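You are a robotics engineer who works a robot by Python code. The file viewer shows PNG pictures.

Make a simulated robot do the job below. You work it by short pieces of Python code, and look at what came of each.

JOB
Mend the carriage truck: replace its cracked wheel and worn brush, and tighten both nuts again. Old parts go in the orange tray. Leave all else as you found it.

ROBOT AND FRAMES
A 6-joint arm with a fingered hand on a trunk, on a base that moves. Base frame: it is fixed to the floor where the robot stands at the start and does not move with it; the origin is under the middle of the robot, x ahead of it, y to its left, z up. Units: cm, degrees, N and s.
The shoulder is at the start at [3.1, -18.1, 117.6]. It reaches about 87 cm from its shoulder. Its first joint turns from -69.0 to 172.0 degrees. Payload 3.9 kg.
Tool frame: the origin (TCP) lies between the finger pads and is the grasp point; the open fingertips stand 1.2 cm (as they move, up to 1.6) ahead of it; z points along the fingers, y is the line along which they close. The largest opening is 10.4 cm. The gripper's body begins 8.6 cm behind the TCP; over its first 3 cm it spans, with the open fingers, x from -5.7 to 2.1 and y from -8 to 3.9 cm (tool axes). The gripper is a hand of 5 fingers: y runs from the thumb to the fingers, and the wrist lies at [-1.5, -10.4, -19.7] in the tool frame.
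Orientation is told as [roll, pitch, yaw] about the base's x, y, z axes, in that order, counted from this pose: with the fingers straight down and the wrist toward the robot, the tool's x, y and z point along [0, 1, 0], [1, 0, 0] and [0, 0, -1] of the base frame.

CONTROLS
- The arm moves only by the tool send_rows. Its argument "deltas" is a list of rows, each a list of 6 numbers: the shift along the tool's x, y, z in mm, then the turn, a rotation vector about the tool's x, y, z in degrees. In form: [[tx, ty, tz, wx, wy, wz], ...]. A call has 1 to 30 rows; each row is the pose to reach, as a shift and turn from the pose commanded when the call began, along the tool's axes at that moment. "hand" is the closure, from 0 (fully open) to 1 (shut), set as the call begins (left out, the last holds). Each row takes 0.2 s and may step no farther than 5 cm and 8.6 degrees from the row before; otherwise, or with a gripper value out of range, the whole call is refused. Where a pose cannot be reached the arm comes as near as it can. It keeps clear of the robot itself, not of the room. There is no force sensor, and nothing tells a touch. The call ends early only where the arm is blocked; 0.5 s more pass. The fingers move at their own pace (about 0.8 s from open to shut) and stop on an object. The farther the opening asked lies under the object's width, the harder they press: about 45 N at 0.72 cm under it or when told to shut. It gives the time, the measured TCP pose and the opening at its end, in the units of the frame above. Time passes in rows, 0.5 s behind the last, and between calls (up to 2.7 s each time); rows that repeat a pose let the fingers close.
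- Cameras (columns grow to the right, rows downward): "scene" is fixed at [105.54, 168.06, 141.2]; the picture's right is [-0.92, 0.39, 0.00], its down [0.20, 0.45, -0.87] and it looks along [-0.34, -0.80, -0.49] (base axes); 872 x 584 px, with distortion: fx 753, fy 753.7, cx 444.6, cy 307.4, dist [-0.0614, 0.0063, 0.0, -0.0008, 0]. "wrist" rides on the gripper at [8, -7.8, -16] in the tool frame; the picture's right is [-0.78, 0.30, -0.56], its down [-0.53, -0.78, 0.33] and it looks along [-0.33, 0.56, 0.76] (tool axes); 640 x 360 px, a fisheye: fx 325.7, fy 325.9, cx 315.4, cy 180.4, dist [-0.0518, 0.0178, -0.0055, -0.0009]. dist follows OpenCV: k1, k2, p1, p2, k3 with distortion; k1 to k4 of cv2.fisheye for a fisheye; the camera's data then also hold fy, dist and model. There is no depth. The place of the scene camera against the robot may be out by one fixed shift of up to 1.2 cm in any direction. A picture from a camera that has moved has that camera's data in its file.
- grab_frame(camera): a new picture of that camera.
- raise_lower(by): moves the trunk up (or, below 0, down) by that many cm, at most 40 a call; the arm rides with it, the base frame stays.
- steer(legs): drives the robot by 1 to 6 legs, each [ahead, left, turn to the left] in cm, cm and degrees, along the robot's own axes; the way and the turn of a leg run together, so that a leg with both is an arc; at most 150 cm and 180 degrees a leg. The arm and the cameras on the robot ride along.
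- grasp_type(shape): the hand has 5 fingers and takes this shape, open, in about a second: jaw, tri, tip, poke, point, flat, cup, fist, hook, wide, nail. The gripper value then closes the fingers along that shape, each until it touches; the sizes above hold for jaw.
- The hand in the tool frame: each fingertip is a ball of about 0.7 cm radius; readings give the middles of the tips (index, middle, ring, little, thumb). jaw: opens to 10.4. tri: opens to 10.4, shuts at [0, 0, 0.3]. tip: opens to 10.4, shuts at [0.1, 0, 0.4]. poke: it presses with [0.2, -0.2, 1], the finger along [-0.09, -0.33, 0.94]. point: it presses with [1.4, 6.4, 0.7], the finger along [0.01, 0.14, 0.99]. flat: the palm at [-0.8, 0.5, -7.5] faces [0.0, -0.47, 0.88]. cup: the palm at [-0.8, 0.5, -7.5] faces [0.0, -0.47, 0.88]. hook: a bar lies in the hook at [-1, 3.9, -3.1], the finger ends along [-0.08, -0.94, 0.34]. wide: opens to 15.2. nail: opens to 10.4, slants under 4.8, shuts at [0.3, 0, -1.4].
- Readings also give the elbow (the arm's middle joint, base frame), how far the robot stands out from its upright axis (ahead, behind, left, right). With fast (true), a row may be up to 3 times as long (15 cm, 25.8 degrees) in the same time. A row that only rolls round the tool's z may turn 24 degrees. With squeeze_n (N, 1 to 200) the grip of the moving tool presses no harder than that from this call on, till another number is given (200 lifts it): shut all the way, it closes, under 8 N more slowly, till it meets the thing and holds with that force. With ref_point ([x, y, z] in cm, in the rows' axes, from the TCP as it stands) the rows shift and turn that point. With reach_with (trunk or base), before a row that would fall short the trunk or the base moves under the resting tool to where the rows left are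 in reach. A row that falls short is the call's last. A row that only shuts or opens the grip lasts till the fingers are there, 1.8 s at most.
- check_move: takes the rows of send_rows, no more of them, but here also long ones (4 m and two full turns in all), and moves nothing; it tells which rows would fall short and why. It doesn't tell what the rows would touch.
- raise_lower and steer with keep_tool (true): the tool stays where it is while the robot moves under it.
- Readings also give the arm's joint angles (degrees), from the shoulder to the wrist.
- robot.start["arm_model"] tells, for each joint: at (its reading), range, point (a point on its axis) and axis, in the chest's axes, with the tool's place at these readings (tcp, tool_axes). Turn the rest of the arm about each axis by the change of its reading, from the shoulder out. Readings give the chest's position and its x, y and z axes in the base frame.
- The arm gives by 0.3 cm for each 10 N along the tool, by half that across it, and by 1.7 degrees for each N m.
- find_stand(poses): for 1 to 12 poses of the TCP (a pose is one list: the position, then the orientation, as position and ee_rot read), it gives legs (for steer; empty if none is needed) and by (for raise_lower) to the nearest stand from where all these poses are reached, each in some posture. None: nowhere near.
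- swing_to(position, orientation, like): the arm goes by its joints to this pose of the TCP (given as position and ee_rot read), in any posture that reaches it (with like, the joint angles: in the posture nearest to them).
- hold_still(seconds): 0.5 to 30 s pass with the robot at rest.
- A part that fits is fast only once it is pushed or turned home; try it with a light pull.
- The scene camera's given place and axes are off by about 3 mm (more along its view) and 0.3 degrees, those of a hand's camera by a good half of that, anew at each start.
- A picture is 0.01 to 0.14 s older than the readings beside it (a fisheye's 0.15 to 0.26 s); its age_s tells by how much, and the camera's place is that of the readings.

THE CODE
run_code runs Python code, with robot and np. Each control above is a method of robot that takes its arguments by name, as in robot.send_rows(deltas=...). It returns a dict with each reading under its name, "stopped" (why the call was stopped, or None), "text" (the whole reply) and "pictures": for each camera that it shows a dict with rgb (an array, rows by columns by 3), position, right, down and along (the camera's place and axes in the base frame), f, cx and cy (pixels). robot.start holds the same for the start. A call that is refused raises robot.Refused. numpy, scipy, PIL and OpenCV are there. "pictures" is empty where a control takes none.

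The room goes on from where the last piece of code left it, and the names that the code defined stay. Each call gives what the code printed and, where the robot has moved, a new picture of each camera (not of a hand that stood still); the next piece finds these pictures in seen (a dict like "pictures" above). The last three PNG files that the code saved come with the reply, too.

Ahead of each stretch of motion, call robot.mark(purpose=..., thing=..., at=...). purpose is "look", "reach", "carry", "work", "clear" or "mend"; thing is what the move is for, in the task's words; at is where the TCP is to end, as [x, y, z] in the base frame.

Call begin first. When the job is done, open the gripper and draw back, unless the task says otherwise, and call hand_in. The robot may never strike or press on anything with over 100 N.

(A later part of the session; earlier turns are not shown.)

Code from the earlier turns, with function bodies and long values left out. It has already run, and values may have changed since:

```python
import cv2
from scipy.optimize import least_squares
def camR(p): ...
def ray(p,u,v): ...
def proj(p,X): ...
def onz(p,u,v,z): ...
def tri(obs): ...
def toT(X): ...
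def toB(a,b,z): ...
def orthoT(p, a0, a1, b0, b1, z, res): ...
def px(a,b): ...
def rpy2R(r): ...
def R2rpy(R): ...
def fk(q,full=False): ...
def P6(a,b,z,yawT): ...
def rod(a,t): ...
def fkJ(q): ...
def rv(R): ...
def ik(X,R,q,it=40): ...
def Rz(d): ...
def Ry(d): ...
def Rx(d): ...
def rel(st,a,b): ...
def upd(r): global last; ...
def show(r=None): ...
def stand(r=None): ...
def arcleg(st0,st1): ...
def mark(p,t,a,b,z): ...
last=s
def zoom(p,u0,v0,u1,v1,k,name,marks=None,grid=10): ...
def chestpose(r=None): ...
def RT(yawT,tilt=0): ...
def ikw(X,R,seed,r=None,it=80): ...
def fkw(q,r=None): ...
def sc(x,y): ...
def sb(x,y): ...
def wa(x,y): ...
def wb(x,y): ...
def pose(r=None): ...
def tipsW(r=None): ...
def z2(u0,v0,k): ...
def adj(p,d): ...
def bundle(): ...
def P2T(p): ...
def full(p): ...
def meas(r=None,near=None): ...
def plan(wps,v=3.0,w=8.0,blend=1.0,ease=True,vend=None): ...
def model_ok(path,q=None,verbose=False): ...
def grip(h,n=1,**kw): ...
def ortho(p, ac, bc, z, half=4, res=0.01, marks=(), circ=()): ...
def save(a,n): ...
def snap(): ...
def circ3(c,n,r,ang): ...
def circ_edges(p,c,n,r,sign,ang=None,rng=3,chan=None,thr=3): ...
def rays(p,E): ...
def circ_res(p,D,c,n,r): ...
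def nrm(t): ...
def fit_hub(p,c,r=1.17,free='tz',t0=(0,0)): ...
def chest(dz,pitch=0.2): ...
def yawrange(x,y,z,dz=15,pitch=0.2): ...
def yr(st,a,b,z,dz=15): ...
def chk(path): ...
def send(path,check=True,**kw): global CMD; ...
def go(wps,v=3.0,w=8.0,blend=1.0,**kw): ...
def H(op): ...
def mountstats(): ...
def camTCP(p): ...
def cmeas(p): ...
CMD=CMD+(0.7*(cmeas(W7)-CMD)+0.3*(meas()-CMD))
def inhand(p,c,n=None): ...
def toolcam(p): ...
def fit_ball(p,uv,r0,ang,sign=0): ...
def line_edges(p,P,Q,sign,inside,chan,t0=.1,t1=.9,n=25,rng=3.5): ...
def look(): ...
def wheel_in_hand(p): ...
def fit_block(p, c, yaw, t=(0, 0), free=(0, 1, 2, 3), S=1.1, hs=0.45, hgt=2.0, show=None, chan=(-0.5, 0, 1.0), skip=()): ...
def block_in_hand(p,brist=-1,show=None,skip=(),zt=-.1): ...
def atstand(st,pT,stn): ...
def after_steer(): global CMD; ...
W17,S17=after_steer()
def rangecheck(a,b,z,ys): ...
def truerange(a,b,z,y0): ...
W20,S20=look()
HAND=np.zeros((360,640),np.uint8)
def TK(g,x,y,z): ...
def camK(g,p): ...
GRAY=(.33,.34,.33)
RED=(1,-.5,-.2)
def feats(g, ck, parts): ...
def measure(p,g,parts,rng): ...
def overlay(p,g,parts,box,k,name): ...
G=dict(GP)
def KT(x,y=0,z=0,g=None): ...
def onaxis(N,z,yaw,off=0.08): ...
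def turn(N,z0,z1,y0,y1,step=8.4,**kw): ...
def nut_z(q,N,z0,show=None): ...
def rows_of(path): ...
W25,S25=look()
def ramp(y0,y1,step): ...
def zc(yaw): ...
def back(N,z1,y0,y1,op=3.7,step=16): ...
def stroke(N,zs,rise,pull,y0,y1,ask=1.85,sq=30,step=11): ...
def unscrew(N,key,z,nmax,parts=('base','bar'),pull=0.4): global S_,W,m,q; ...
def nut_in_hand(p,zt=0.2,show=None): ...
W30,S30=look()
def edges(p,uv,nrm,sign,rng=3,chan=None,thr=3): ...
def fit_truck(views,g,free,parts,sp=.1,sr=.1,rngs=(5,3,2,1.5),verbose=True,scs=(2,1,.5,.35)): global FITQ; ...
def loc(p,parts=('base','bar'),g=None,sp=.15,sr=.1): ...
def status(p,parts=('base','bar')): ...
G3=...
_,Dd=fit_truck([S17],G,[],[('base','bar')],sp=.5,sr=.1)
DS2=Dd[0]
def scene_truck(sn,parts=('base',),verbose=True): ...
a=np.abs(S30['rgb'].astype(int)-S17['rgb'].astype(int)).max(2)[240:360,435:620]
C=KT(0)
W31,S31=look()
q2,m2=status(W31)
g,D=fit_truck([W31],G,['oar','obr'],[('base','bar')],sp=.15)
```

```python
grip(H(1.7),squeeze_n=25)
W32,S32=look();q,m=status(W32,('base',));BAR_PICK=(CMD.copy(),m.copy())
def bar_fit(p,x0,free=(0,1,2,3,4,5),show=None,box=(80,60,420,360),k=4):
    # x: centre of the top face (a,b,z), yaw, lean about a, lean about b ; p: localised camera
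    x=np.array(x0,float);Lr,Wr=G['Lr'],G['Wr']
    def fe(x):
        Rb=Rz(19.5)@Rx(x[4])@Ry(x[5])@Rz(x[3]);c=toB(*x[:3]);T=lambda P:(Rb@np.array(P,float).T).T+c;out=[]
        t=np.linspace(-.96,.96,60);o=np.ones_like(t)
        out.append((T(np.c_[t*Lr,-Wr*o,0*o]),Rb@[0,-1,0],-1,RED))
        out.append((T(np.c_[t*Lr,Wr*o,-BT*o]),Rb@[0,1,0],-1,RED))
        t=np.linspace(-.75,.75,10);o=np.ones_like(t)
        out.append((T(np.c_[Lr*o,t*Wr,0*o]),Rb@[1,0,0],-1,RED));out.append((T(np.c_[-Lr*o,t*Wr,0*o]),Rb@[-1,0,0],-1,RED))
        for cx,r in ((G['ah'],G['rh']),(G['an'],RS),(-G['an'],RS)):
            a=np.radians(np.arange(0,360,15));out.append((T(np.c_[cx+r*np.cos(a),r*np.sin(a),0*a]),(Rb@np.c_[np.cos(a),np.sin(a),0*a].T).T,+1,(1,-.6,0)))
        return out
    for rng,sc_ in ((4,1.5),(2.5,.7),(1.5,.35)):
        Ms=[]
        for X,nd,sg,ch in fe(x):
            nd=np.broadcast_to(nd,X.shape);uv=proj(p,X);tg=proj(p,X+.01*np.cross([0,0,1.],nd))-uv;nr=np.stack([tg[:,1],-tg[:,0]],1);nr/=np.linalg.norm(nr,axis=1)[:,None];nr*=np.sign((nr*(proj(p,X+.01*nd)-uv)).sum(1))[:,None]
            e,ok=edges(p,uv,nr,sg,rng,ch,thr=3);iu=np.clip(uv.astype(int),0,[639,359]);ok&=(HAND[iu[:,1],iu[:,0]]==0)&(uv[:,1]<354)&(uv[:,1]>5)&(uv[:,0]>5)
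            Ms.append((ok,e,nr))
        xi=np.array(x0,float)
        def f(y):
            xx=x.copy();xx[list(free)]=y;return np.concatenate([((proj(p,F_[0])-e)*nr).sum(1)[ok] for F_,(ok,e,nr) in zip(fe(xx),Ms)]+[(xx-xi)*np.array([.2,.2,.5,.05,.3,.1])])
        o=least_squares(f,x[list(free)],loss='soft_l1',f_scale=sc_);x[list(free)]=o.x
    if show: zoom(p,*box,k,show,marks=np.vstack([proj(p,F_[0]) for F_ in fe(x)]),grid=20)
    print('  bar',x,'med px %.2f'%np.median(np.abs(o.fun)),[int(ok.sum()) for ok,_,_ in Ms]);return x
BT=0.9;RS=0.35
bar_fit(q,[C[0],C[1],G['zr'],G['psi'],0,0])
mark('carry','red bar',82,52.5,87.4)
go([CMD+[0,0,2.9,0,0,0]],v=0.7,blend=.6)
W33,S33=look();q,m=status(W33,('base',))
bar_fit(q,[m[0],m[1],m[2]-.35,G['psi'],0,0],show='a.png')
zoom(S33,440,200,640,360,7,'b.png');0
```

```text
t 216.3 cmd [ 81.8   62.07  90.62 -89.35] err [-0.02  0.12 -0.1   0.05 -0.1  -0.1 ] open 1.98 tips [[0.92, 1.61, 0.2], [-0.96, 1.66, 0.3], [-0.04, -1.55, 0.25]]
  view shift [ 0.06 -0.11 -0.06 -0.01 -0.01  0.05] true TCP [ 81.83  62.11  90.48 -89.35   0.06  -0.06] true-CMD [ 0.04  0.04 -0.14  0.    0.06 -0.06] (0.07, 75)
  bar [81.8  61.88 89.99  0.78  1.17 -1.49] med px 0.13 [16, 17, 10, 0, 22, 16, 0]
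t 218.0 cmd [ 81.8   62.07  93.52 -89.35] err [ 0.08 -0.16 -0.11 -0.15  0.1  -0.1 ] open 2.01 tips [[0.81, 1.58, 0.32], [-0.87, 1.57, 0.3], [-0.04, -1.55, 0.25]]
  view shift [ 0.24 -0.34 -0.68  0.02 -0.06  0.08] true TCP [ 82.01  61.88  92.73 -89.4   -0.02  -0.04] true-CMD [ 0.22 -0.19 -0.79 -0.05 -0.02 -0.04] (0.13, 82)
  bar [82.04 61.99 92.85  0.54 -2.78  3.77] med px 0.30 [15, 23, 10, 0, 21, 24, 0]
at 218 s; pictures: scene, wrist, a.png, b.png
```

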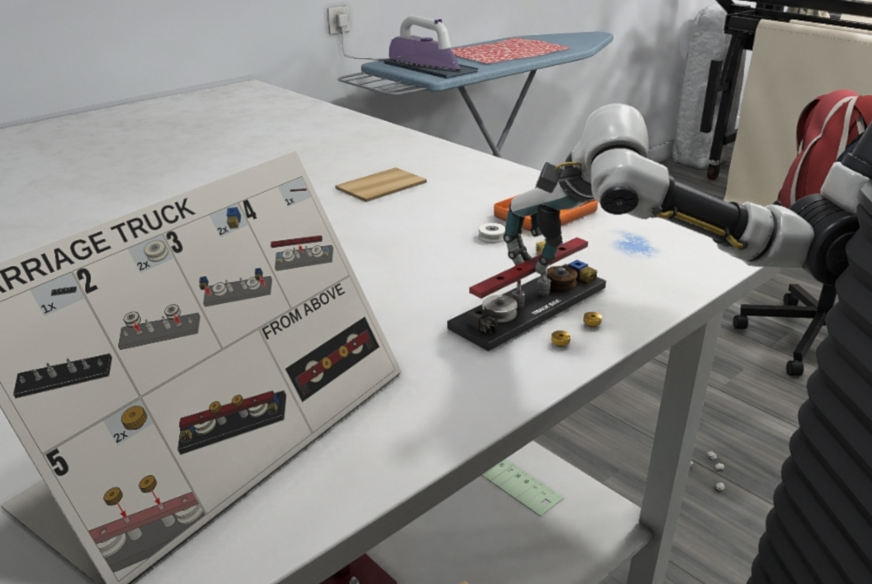

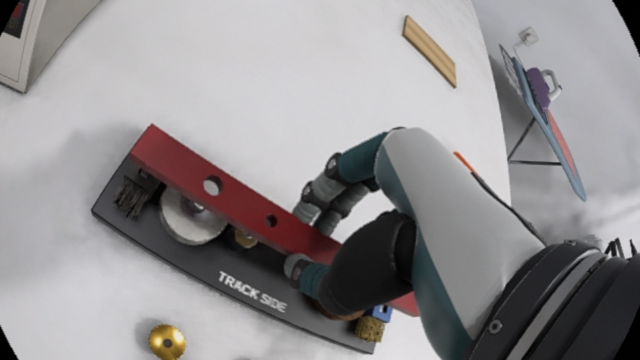

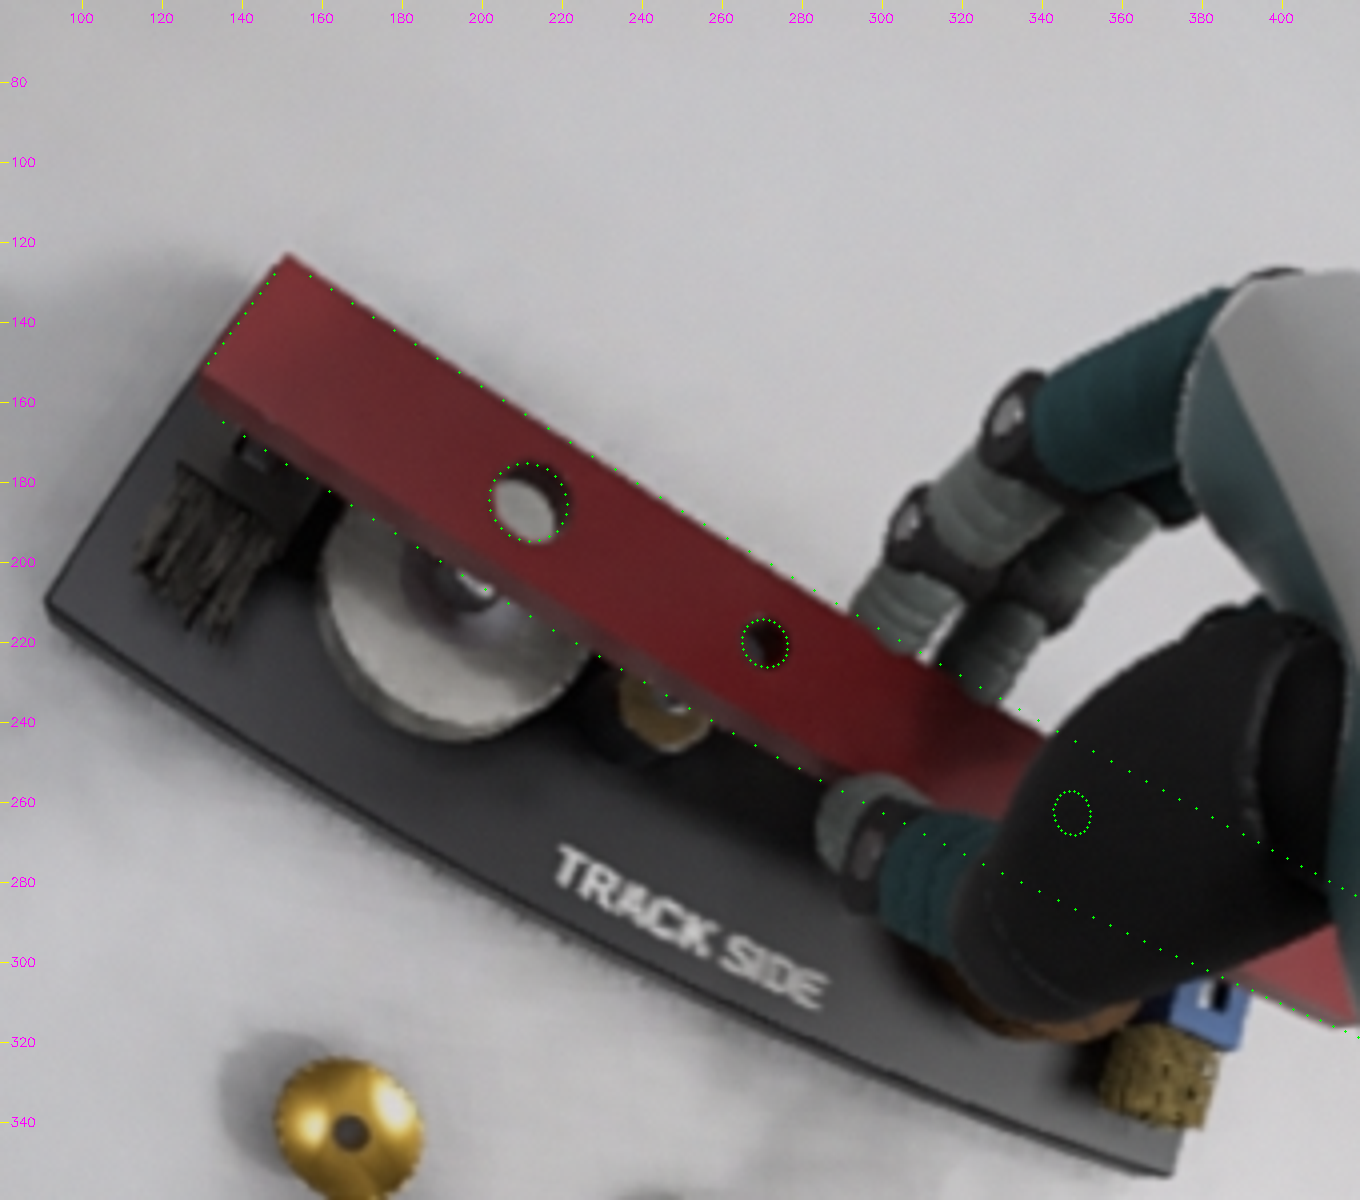

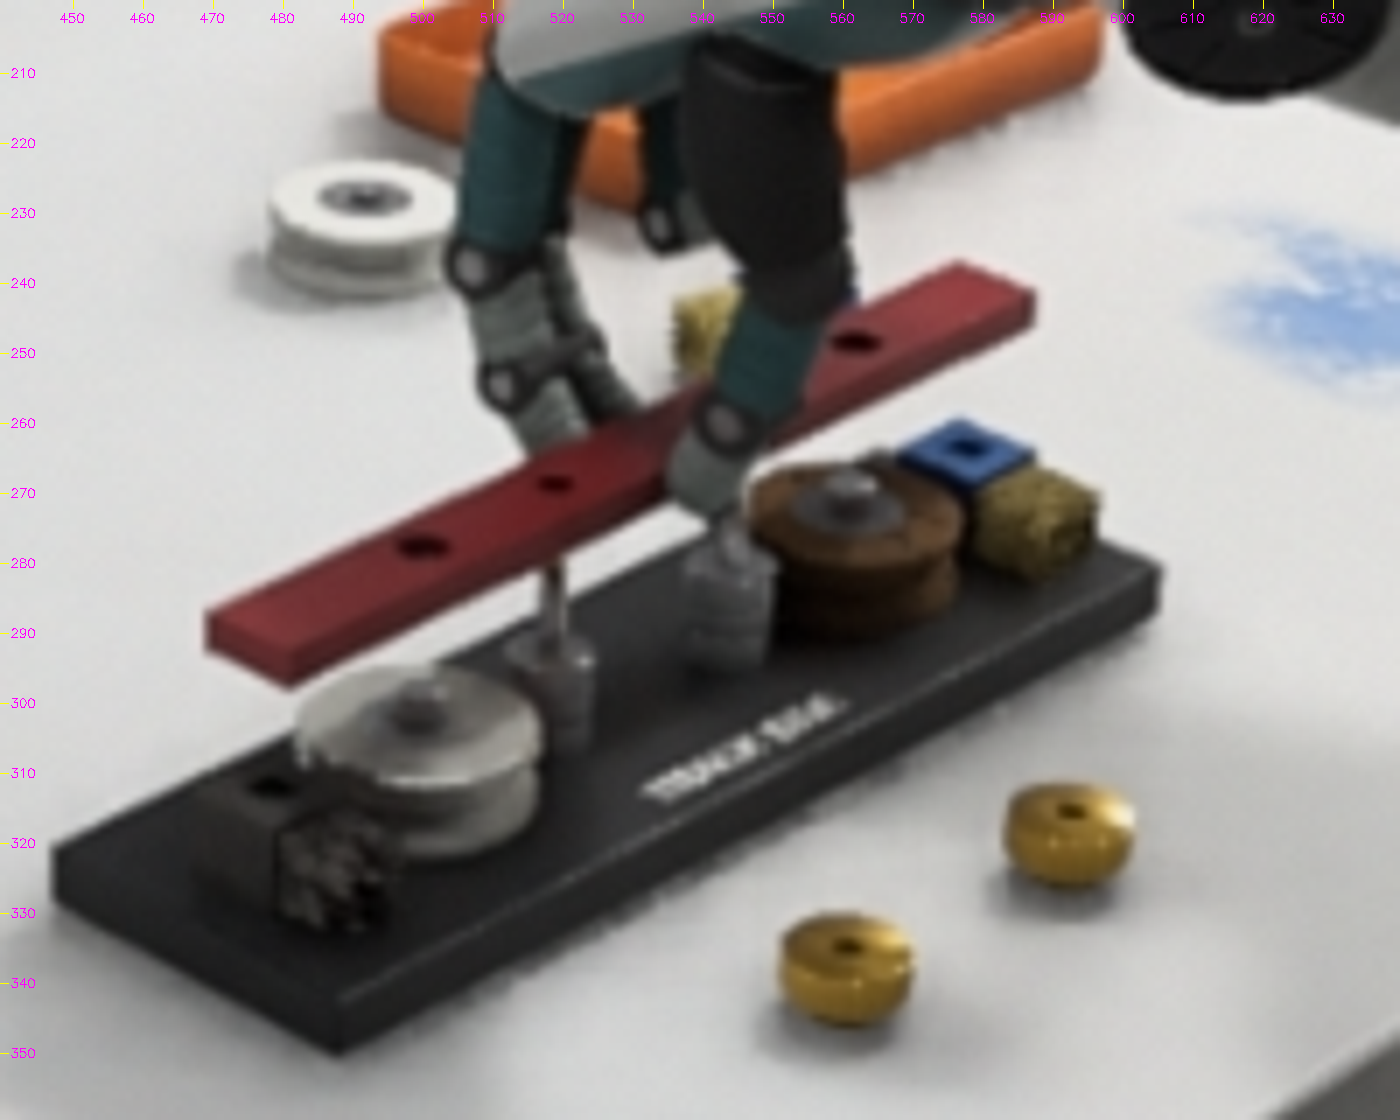

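```python
mark('carry','red bar',82.5,51.5,87.4)
go([[82.2,58,94,-89.4],[82.5,51.5,93,-89.4],[82.5,51.5,88.2,-89.4],[82.5,51.5,87.5,-89.4]],v=[2,2,1.8,0.5],blend=1.0)
W34,S34=look();q,m=status(W34,('base',));PUT_BAR=CMD.copy()
zoom(S34,400,180,620,340,6,'b.png');0
```

```text
t 221.0 cmd [ 82.5  51.5  87.5 -89.4] err [ 0.04 -0.01  0.06 -0.1   0.1  -0.1 ] open 1.96 tips [[0.92, 1.57, 0.35], [-0.85, 1.71, 0.31], [-0.04, -1.55, 0.25]]
  view shift [ 0.01 -0.1   0.01 -0.01 -0.    0.01] true TCP [ 82.54  51.55  87.49 -89.37   0.01  -0.16] true-CMD [ 0.04  0.05 -0.01  0.03  0.01 -0.16] (0.1, 38)
at 221 s; pictures: scene, wrist, b.png
```

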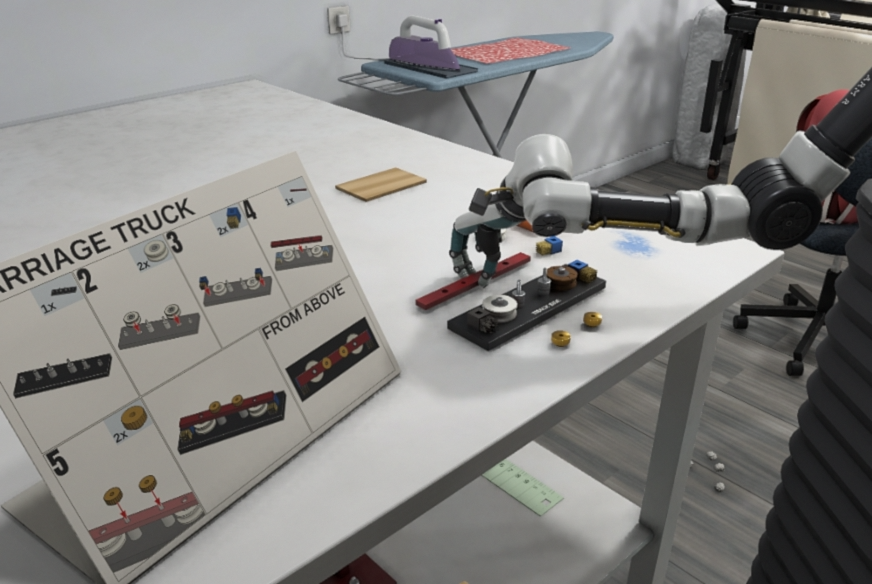

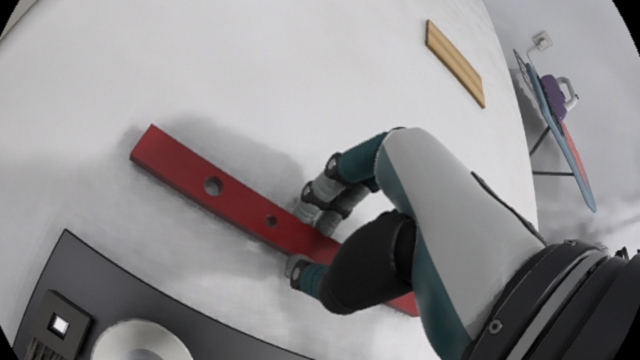

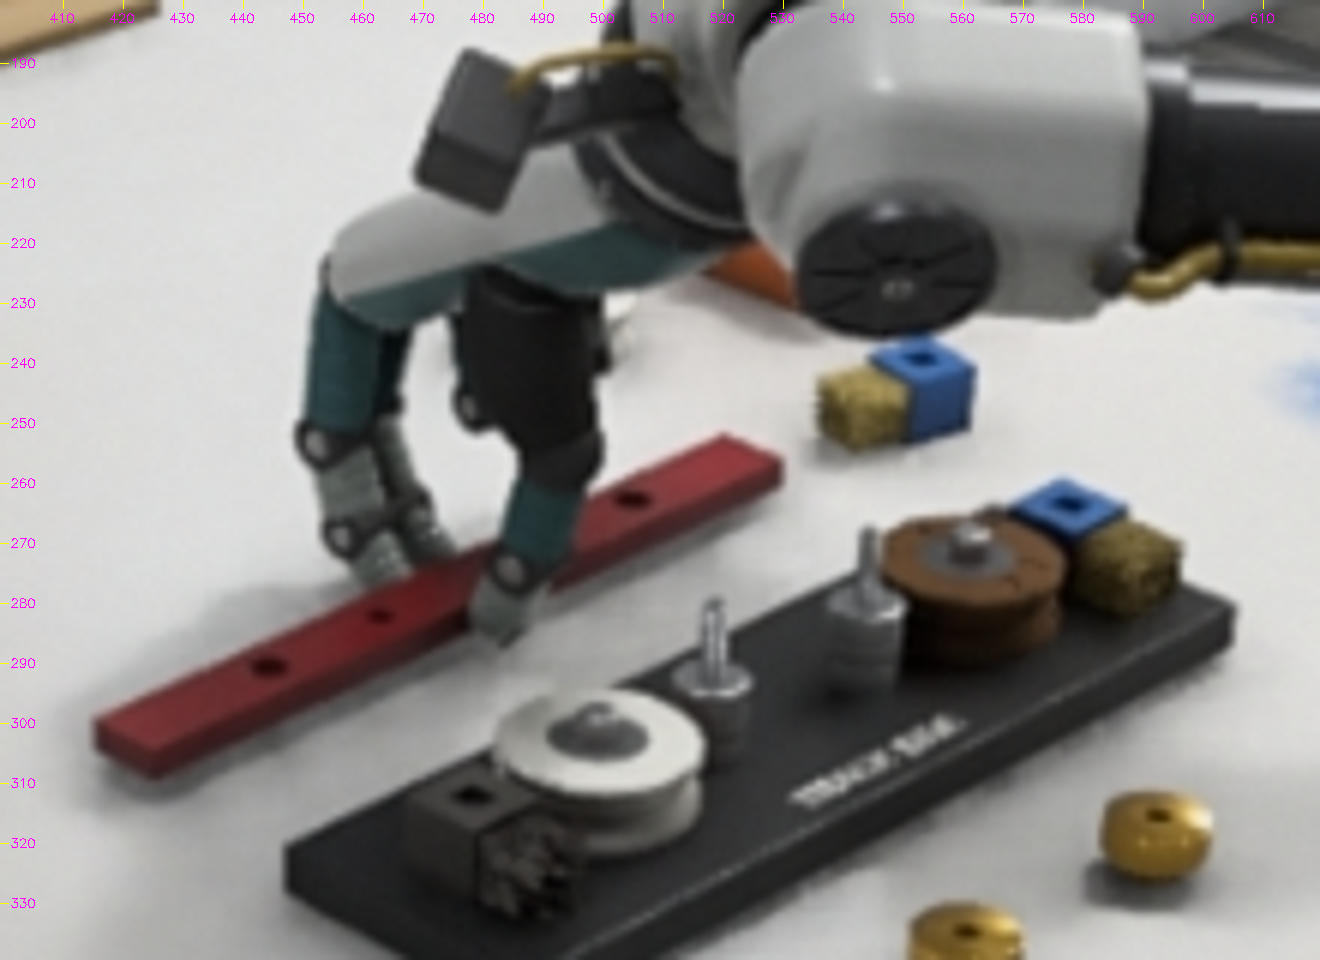

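```python
mark('clear','red bar',82.5,51.5,93)
send([CMD]*2,hand=H(3.8))
WO=KT(-6.7)
mark('reach','cracked wheel',WO[0],WO[1],89)
def gos(wps,**kw):
    # as go, with the last pose held for one more row so that the wrist picture shows the hand at rest
    a={k:kw.pop(k) for k in ('v','w','blend') if k in kw};path=plan(wps,**a);return send(np.vstack([path,path[-1:]]),**kw)
gos([[82.5,51.5,93.5,-89.4],[WO[0]+1,WO[1]-1,94.5,-89.4],[WO[0],WO[1],92.6,-89.4]],v=[2,3,1.6],blend=1.0,hand=H(6.6))
W35,S35=look();q35,m=status(W35,('base',))
overlay(q35,G,('base',),(0,60,400,360),3,'a.png')
for x in (6.7,-6.7):
    c,t,r,e,n=fit_hub(q35,TK(G,x,0,89.15)[0],r=1.185);print(toT(c),np.degrees(t),e,n)
zoom(S35,400,200,620,340,6,'b.png');0
```

```text
t 222.6 cmd [ 82.5  51.5  87.5 -89.4] err [ 0.06 -0.    0.06 -0.1   0.1  -0.1 ] open 3.84 tips [[0.93, 2.54, 0.43], [-0.91, 2.58, 0.47], [0.0, -2.59, 0.2]]
t 225.3 cmd [ 75.1   61.95  92.6  -89.4 ] err [ 0.19 -0.13  0.02 -0.1   0.   -0.1 ] open 6.38 tips [[0.89, 4.09, 0.35], [-0.75, 4.0, 0.37], [0.07, -4.15, 0.32]]
  view shift [ 0.04 -0.14  0.02 -0.02  0.    0.05] true TCP [ 75.18  61.83  92.54 -89.36  -0.06  -0.08] true-CMD [ 0.08 -0.11 -0.06  0.04 -0.06 -0.08] (0.09, 87)
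[88.47 62.11 89.31] [-0.34 -0.22] 0.00713187882348382 45
[74.88 62.39 89.11] [581.39   6.05] 0.05686200128617986 17
at 225 s; pictures: scene, wrist, a.png, b.png
```

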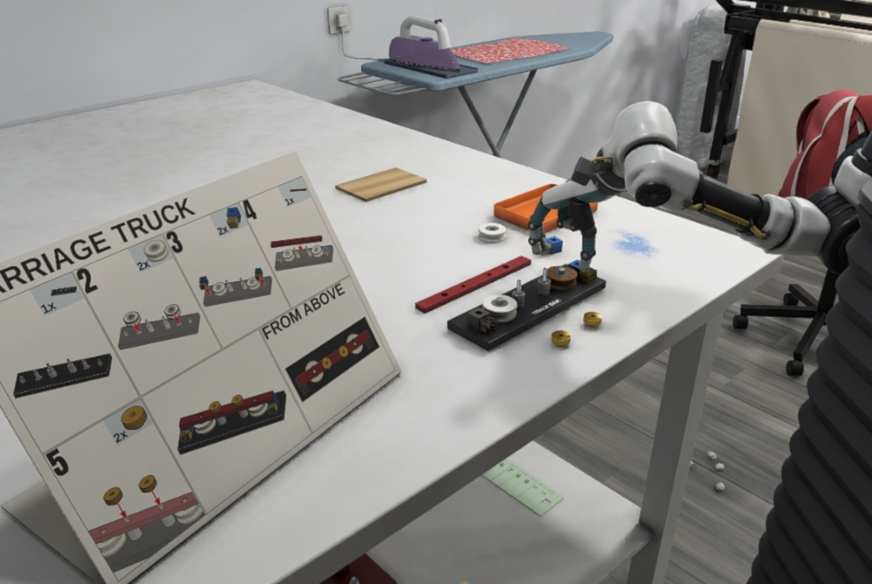

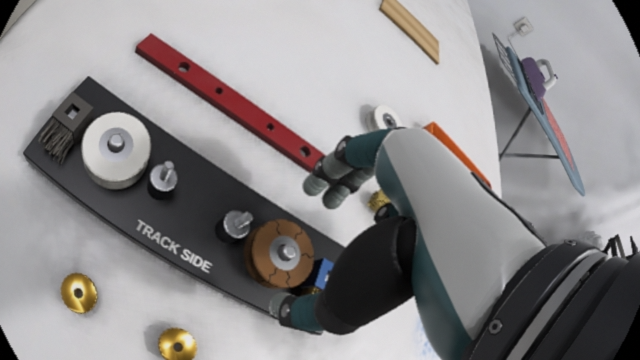

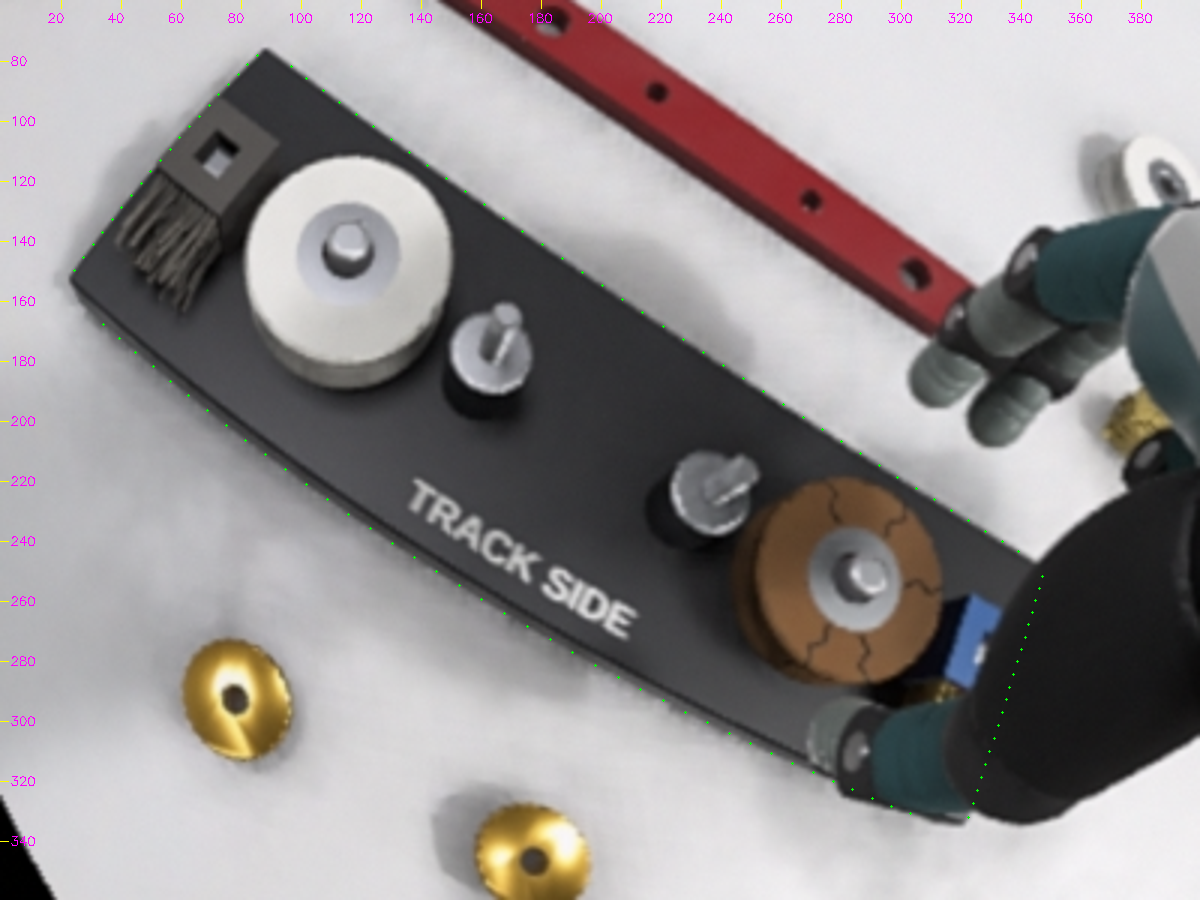

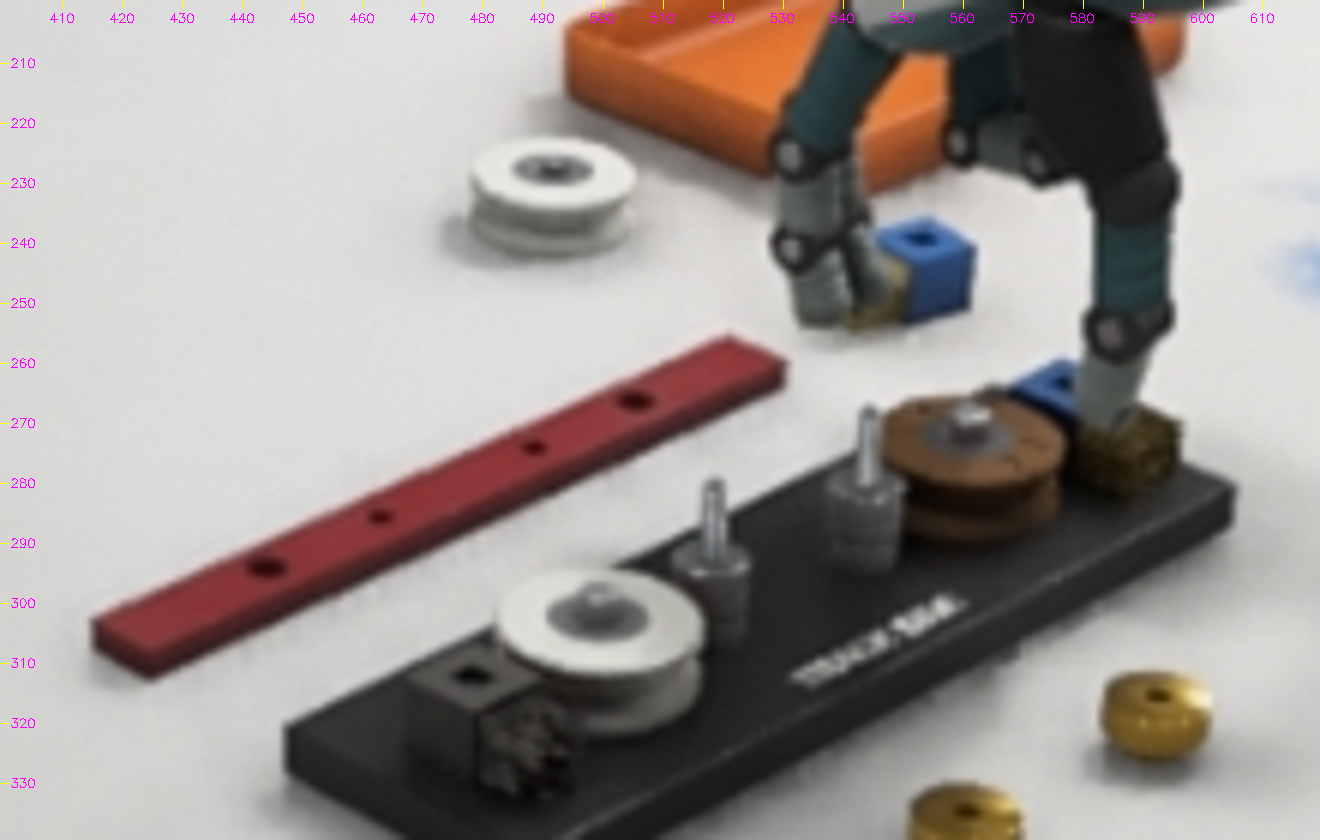

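```python
def fit_circle(p,c,r,sign,chan,mode='xy',ang=None,thr=2,t=(0,0),rngs=(3.5,2,1.5)):
    c=np.array(c,float);t=np.array(t,float)
    for rng in rngs:
        E=circ_edges(p,c,nrm(t),r,sign,ang=ang,rng=rng,chan=chan,thr=thr);D=rays(p,E)
        if mode=='xy':   # height known: centre and radius
            o=least_squares(lambda x:circ_res(p,D,np.r_[x[:2],c[2]],nrm(t),x[2]),np.r_[c[:2],r],loss='soft_l1',f_scale=.015);c=np.r_[o.x[:2],c[2]];r=o.x[2]
        elif mode=='xyz':
            o=least_squares(lambda x:circ_res(p,D,x,nrm(t),r),c,loss='soft_l1',f_scale=.015);c=o.x
    return c,r,float(np.median(np.abs(o.fun))),len(E)
def toK(X):
    t=toT(X);c,s_=np.cos(np.radians(G['psi'])),np.sin(np.radians(G['psi']));d=t[:2]-[G['a0'],G['b0']];return np.array([c*d[0]+s_*d[1],-s_*d[0]+c*d[1],t[2]])
for z in (89.2,89.3):
    c,r,e,n=fit_circle(q35,TK(G,-6.7,0,z)[0],1.185,-1,(-.5,0,1));print('old hub',toK(c),r,e,n)
    c,r,e,n=fit_circle(q35,TK(G,6.7,0,z)[0],2.38,-1,GRAY,ang=np.arange(100,260,5)+180);print('white rim',toK(c),r,e,n)
    for x in (2.8,-2.8):
        c,r,e,n=fit_circle(q35,TK(G,x,0,z+.1)[0],1.0,-1,GRAY);print('post',toK(c),r,e,n)
d=m-CMD
go([[WO[0]-d[0],WO[1]+.05-d[1],89.15-d[2],-89.4]],v=1.2,blend=.7)
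W36,S36=look();q,m=status(W36,('base',))
c,r,e,n=fit_circle(q,TK(G,-6.7,0,89.3)[0],1.185,-1,(-.5,0,1));print('old hub',toK(c),r,e,n,inhand(q,c))
zoom(W36,230,160,390,320,6,'a.png');0
```

```text
old hub [-6.7  -0.02 89.2 ] 1.204735074363732 0.005695174538673298 60
white rim [ 6.67 -0.   89.2 ] 2.392474411844551 0.0071003716325821475 32
post [ 2.79 -0.   89.3 ] 0.8842577369218861 0.008936392718240815 52
post [-2.8  -0.01 89.3 ] 0.9097594297098386 0.0070374136583127855 55
old hub [-6.65  0.02 89.3 ] 1.1985234758492809 0.005665891472508844 60
white rim [ 6.64  0.04 89.3 ] 2.3825823252977942 0.007720053044243613 32
post [ 2.79  0.04 89.4 ] 0.8794858258464178 0.007456812141363289 52
post [-2.77  0.03 89.4 ] 0.9054478745418311 0.00725010182799668 55
t 226.6 cmd [ 75.02  62.11  89.21 -89.4 ] err [ 0.08 -0.05 -0.02 -0.1   0.1  -0.1 ] open 6.38 tips [[0.89, 4.09, 0.35], [-0.75, 4.0, 0.37], [0.07, -4.15, 0.32]]
  view shift [ 0.07 -0.13  0.2  -0.04  0.01  0.06] true TCP [ 75.15  62.12  89.25 -89.35  -0.06  -0.09] true-CMD [ 0.13  0.01  0.04  0.05 -0.06 -0.09] (0.09, 66)
old hub [-6.62  0.05 89.3 ] 1.191818177019594 0.005304365426640256 59 [ 0.03  0.13 -0.04]
at 227 s; pictures: scene, wrist, a.png
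```

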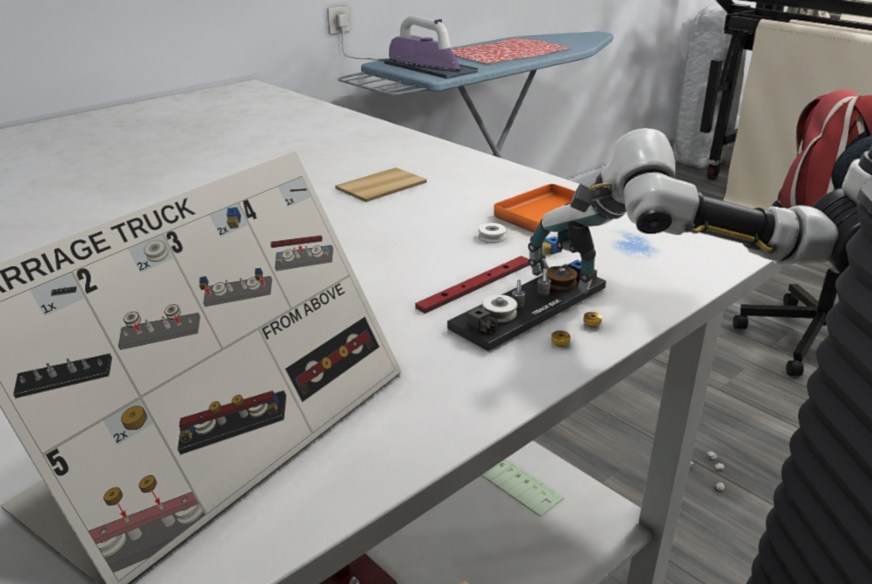

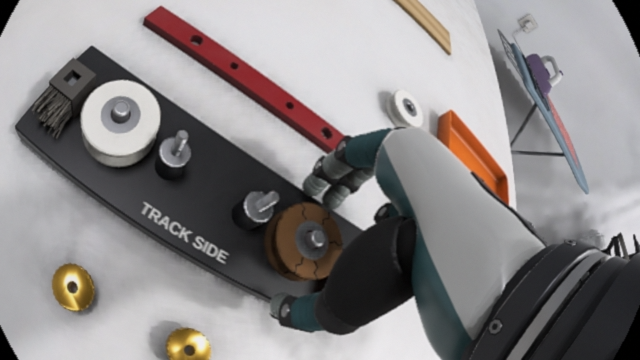

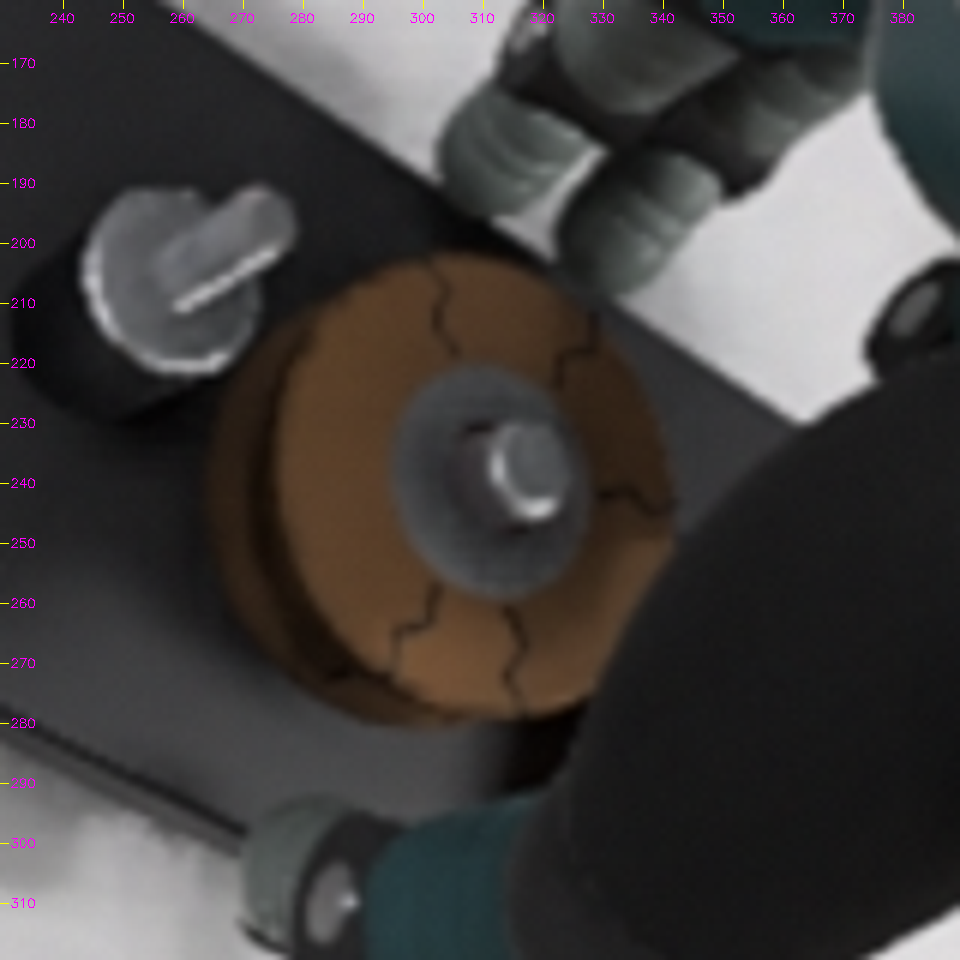

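```python
grip(H(3.6),squeeze_n=18)
W37,S37=look();q,m=status(W37,('base',));WH_PICK=(CMD.copy(),m.copy())
c,r,e,n=fit_circle(q,TK(G,-6.7,0,89.2)[0],1.2,-1,(-.5,0,1),'xyz');print('old hub',toK(c),r,e,n,inhand(q,c))
mark('carry','cracked wheel',54,40.5,88)
gos([CMD+[0,0,3.6,0,0,0]],v=0.8,blend=.6)
W38,S38=look();q,m=status(W38,('base',))
c,r,e,n=fit_circle(q,toB(*m[:3]),1.2,-1,(-.5,0,1),'xyz');print('old hub',toK(c),r,e,n,inhand(q,c))
zoom(W38,210,160,390,340,5,'a.png')
zoom(S38,500,210,640,320,8,'b.png')
for uv in [(313,17),(322,12),(385,27),(420,88),(336,90)]: print(toT(onz(loc(W20)[0],*uv,88.2)))
```

```text
t 227.8 cmd [ 75.02  62.11  89.21 -89.4 ] err [ 0.07 -0.06 -0.01 -0.1   0.   -0.1 ] open 4.02 tips [[0.94, 2.82, 0.36], [-0.9, 2.84, 0.43], [0.0, -2.66, 0.24]]
  view shift [ 0.1  -0.11  0.02 -0.02  0.01  0.08] true TCP [ 75.18  62.12  89.08 -89.32  -0.08  -0.12] true-CMD [ 0.16  0.01 -0.14  0.08 -0.08 -0.12] (0.08, 66)
old hub [-6.61  0.1  89.37] 1.2 0.006810893668631746 60 [ 0.    0.08 -0.3 ]
t 229.5 cmd [ 75.02  62.11  92.81 -89.4 ] err [ 0.11 -0.15 -0.1  -0.1   0.   -0.1 ] open 4.0 tips [[0.91, 2.67, 0.42], [-0.84, 2.76, 0.33], [0.02, -2.84, 0.32]]
  view shift [ 0.06 -0.17 -0.13 -0.01  0.01  0.03] true TCP [ 75.09  61.95  92.74 -89.36  -0.02  -0.07] true-CMD [ 0.07 -0.16 -0.07  0.04 -0.02 -0.07] (0.11, 90)
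old hub [-6.84 -0.04 92.88] 1.2 0.005065511761638164 60 [-0.13  0.05 -0.14]
[63.   35.88 88.2 ]
[60.72 34.38 88.2 ]
[46.19 33.98 88.2 ]
[45.31 46.28 88.2 ]
[64.75 47.61 88.2 ]
at 230 s; pictures: scene, wrist, a.png, b.png
```

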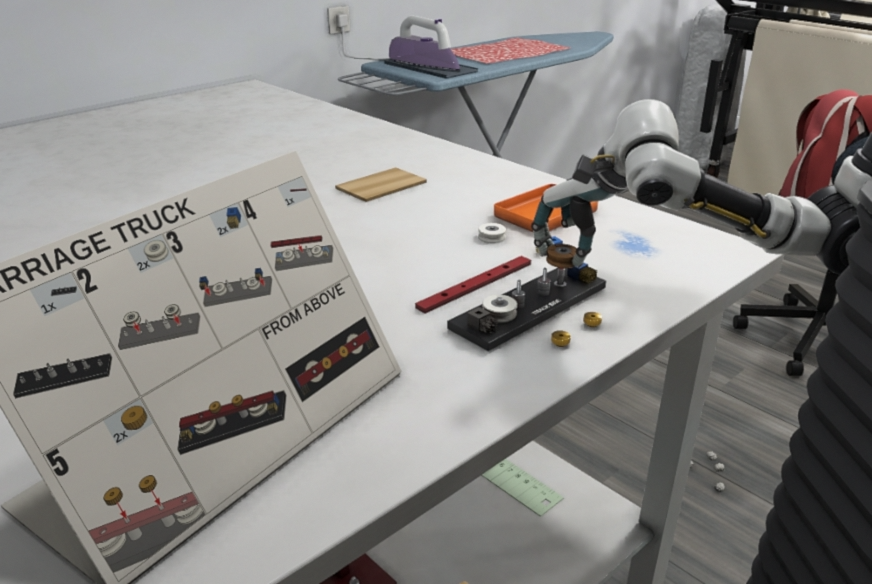

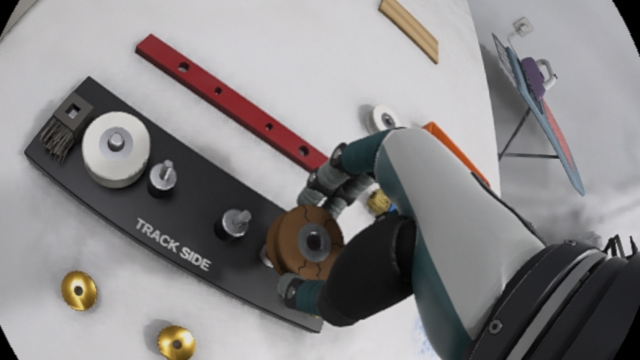

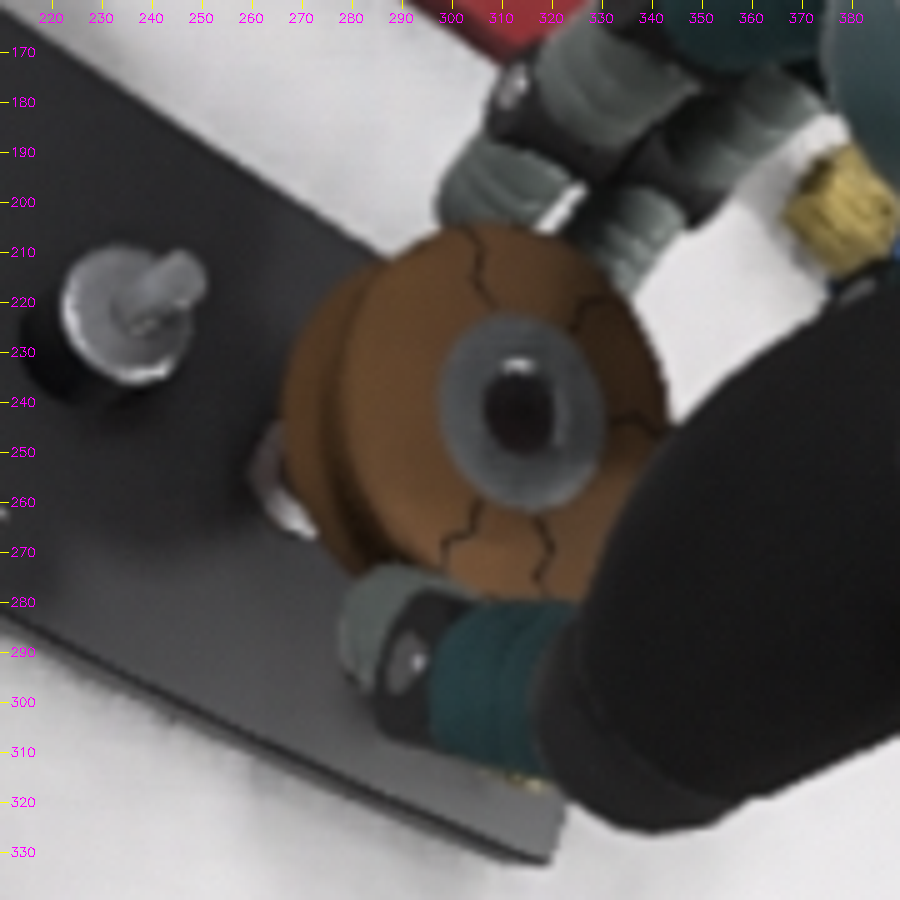

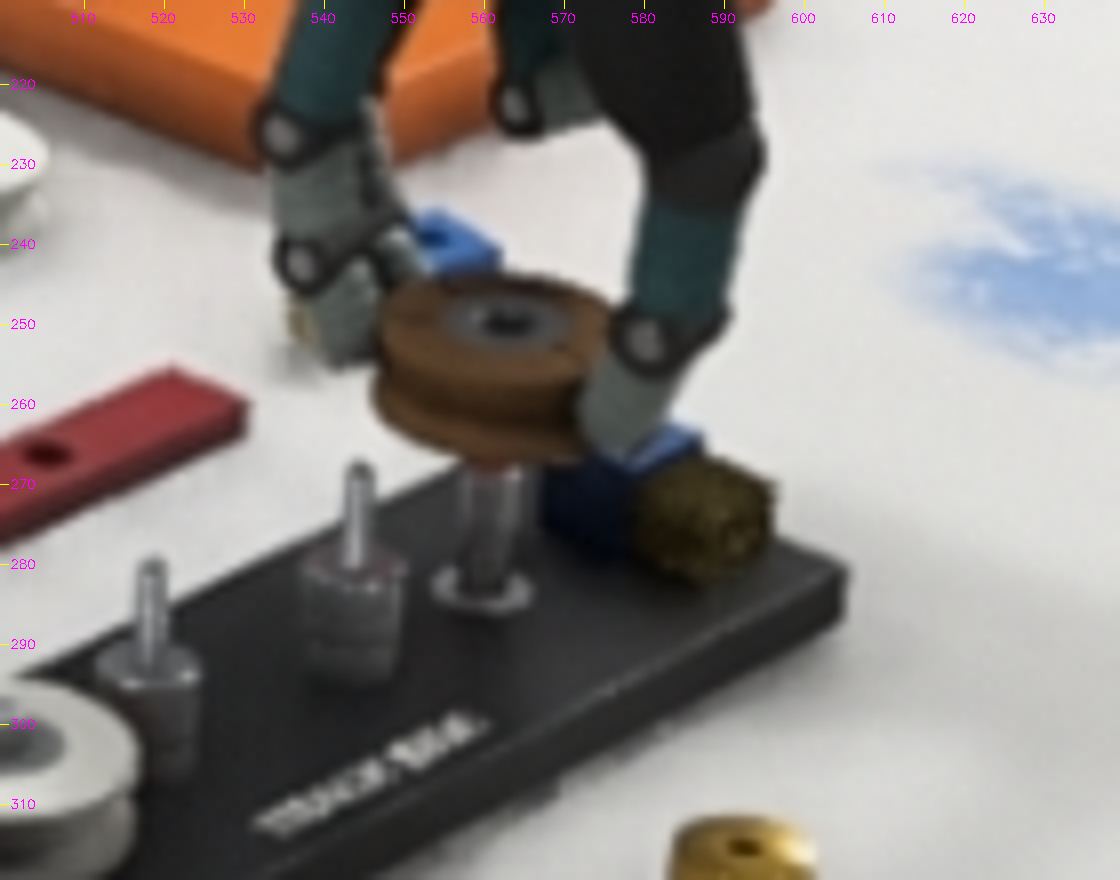

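```python
SC2=lambda sn: adj(sn,DS2)
q20=loc(W20)[0]
o1=ortho(q20,53,40,88.1,11,0.03);o2=ortho(SC2(S17),53,40,88.1,11,0.03);save(np.hstack([o1,o2]),'a.png')
print(toT(SC2(S17)['position']))
for uv in [(494,203),(550,184.5),(597,198),(541,220.5)]: print([toT(onz(SC2(S17),*uv,z)) for z in (87.9,88.3)])
for uv in [(494.3,214.5),(539,232.5),(596.5,209.5)]: print(toT(onz(SC2(S17),*uv,85.9)))
```

```text
[155.45 123.87 140.4 ]
[array([60.28, 33.88, 87.9 ]), array([61.  , 34.56, 88.3 ])]
[array([45.16, 34.59, 87.9 ]), array([46.  , 35.27, 88.3 ])]
[array([44.09, 45.29, 87.9 ]), array([44.94, 45.88, 88.3 ])]
[array([60.07, 45.2 , 87.9 ]), array([60.8, 45.8, 88.3])]
[60.71 34.45 85.9 ]
[60.76 45.49 85.9 ]
[44.67 45.85 85.9 ]
at 230 s; pictures: a.png
```

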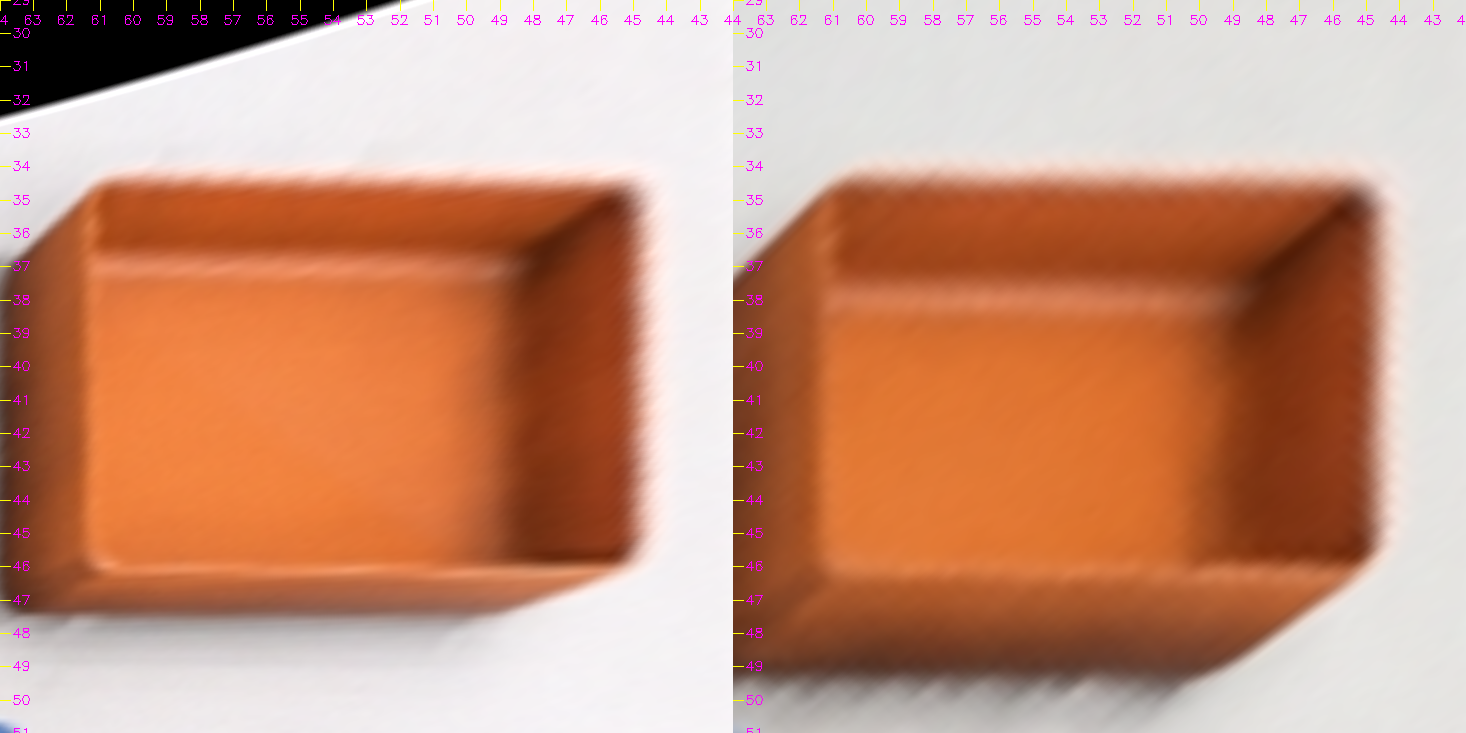

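```python
mark('carry','cracked wheel',55.8,40.6,87.9)
gos([[73,59.5,94,-87],[55.8,40.6,92.5,-60],[55.8,40.6,88.6,-60],[55.8,40.6,88.05,-60]],v=[2,3.8,1.8,.6],blend=1.1)
W39,S39=look();print(cmeas(W39)-CMD)
zoom(S39,480,140,620,250,8,'b.png');0
```

```text
t 232.8 cmd [ 55.8   40.6   88.05 -60.  ] err [-0.05 -0.11 -0.02  0.   -0.1   0.17] open 3.97 tips [[0.77, 2.68, 0.36], [-0.84, 2.76, 0.33], [-0.13, -2.76, 0.27]]
[-0.12  0.06 -0.05 -0.08  0.02  0.24]
at 233 s; pictures: scene, wrist, b.png
```

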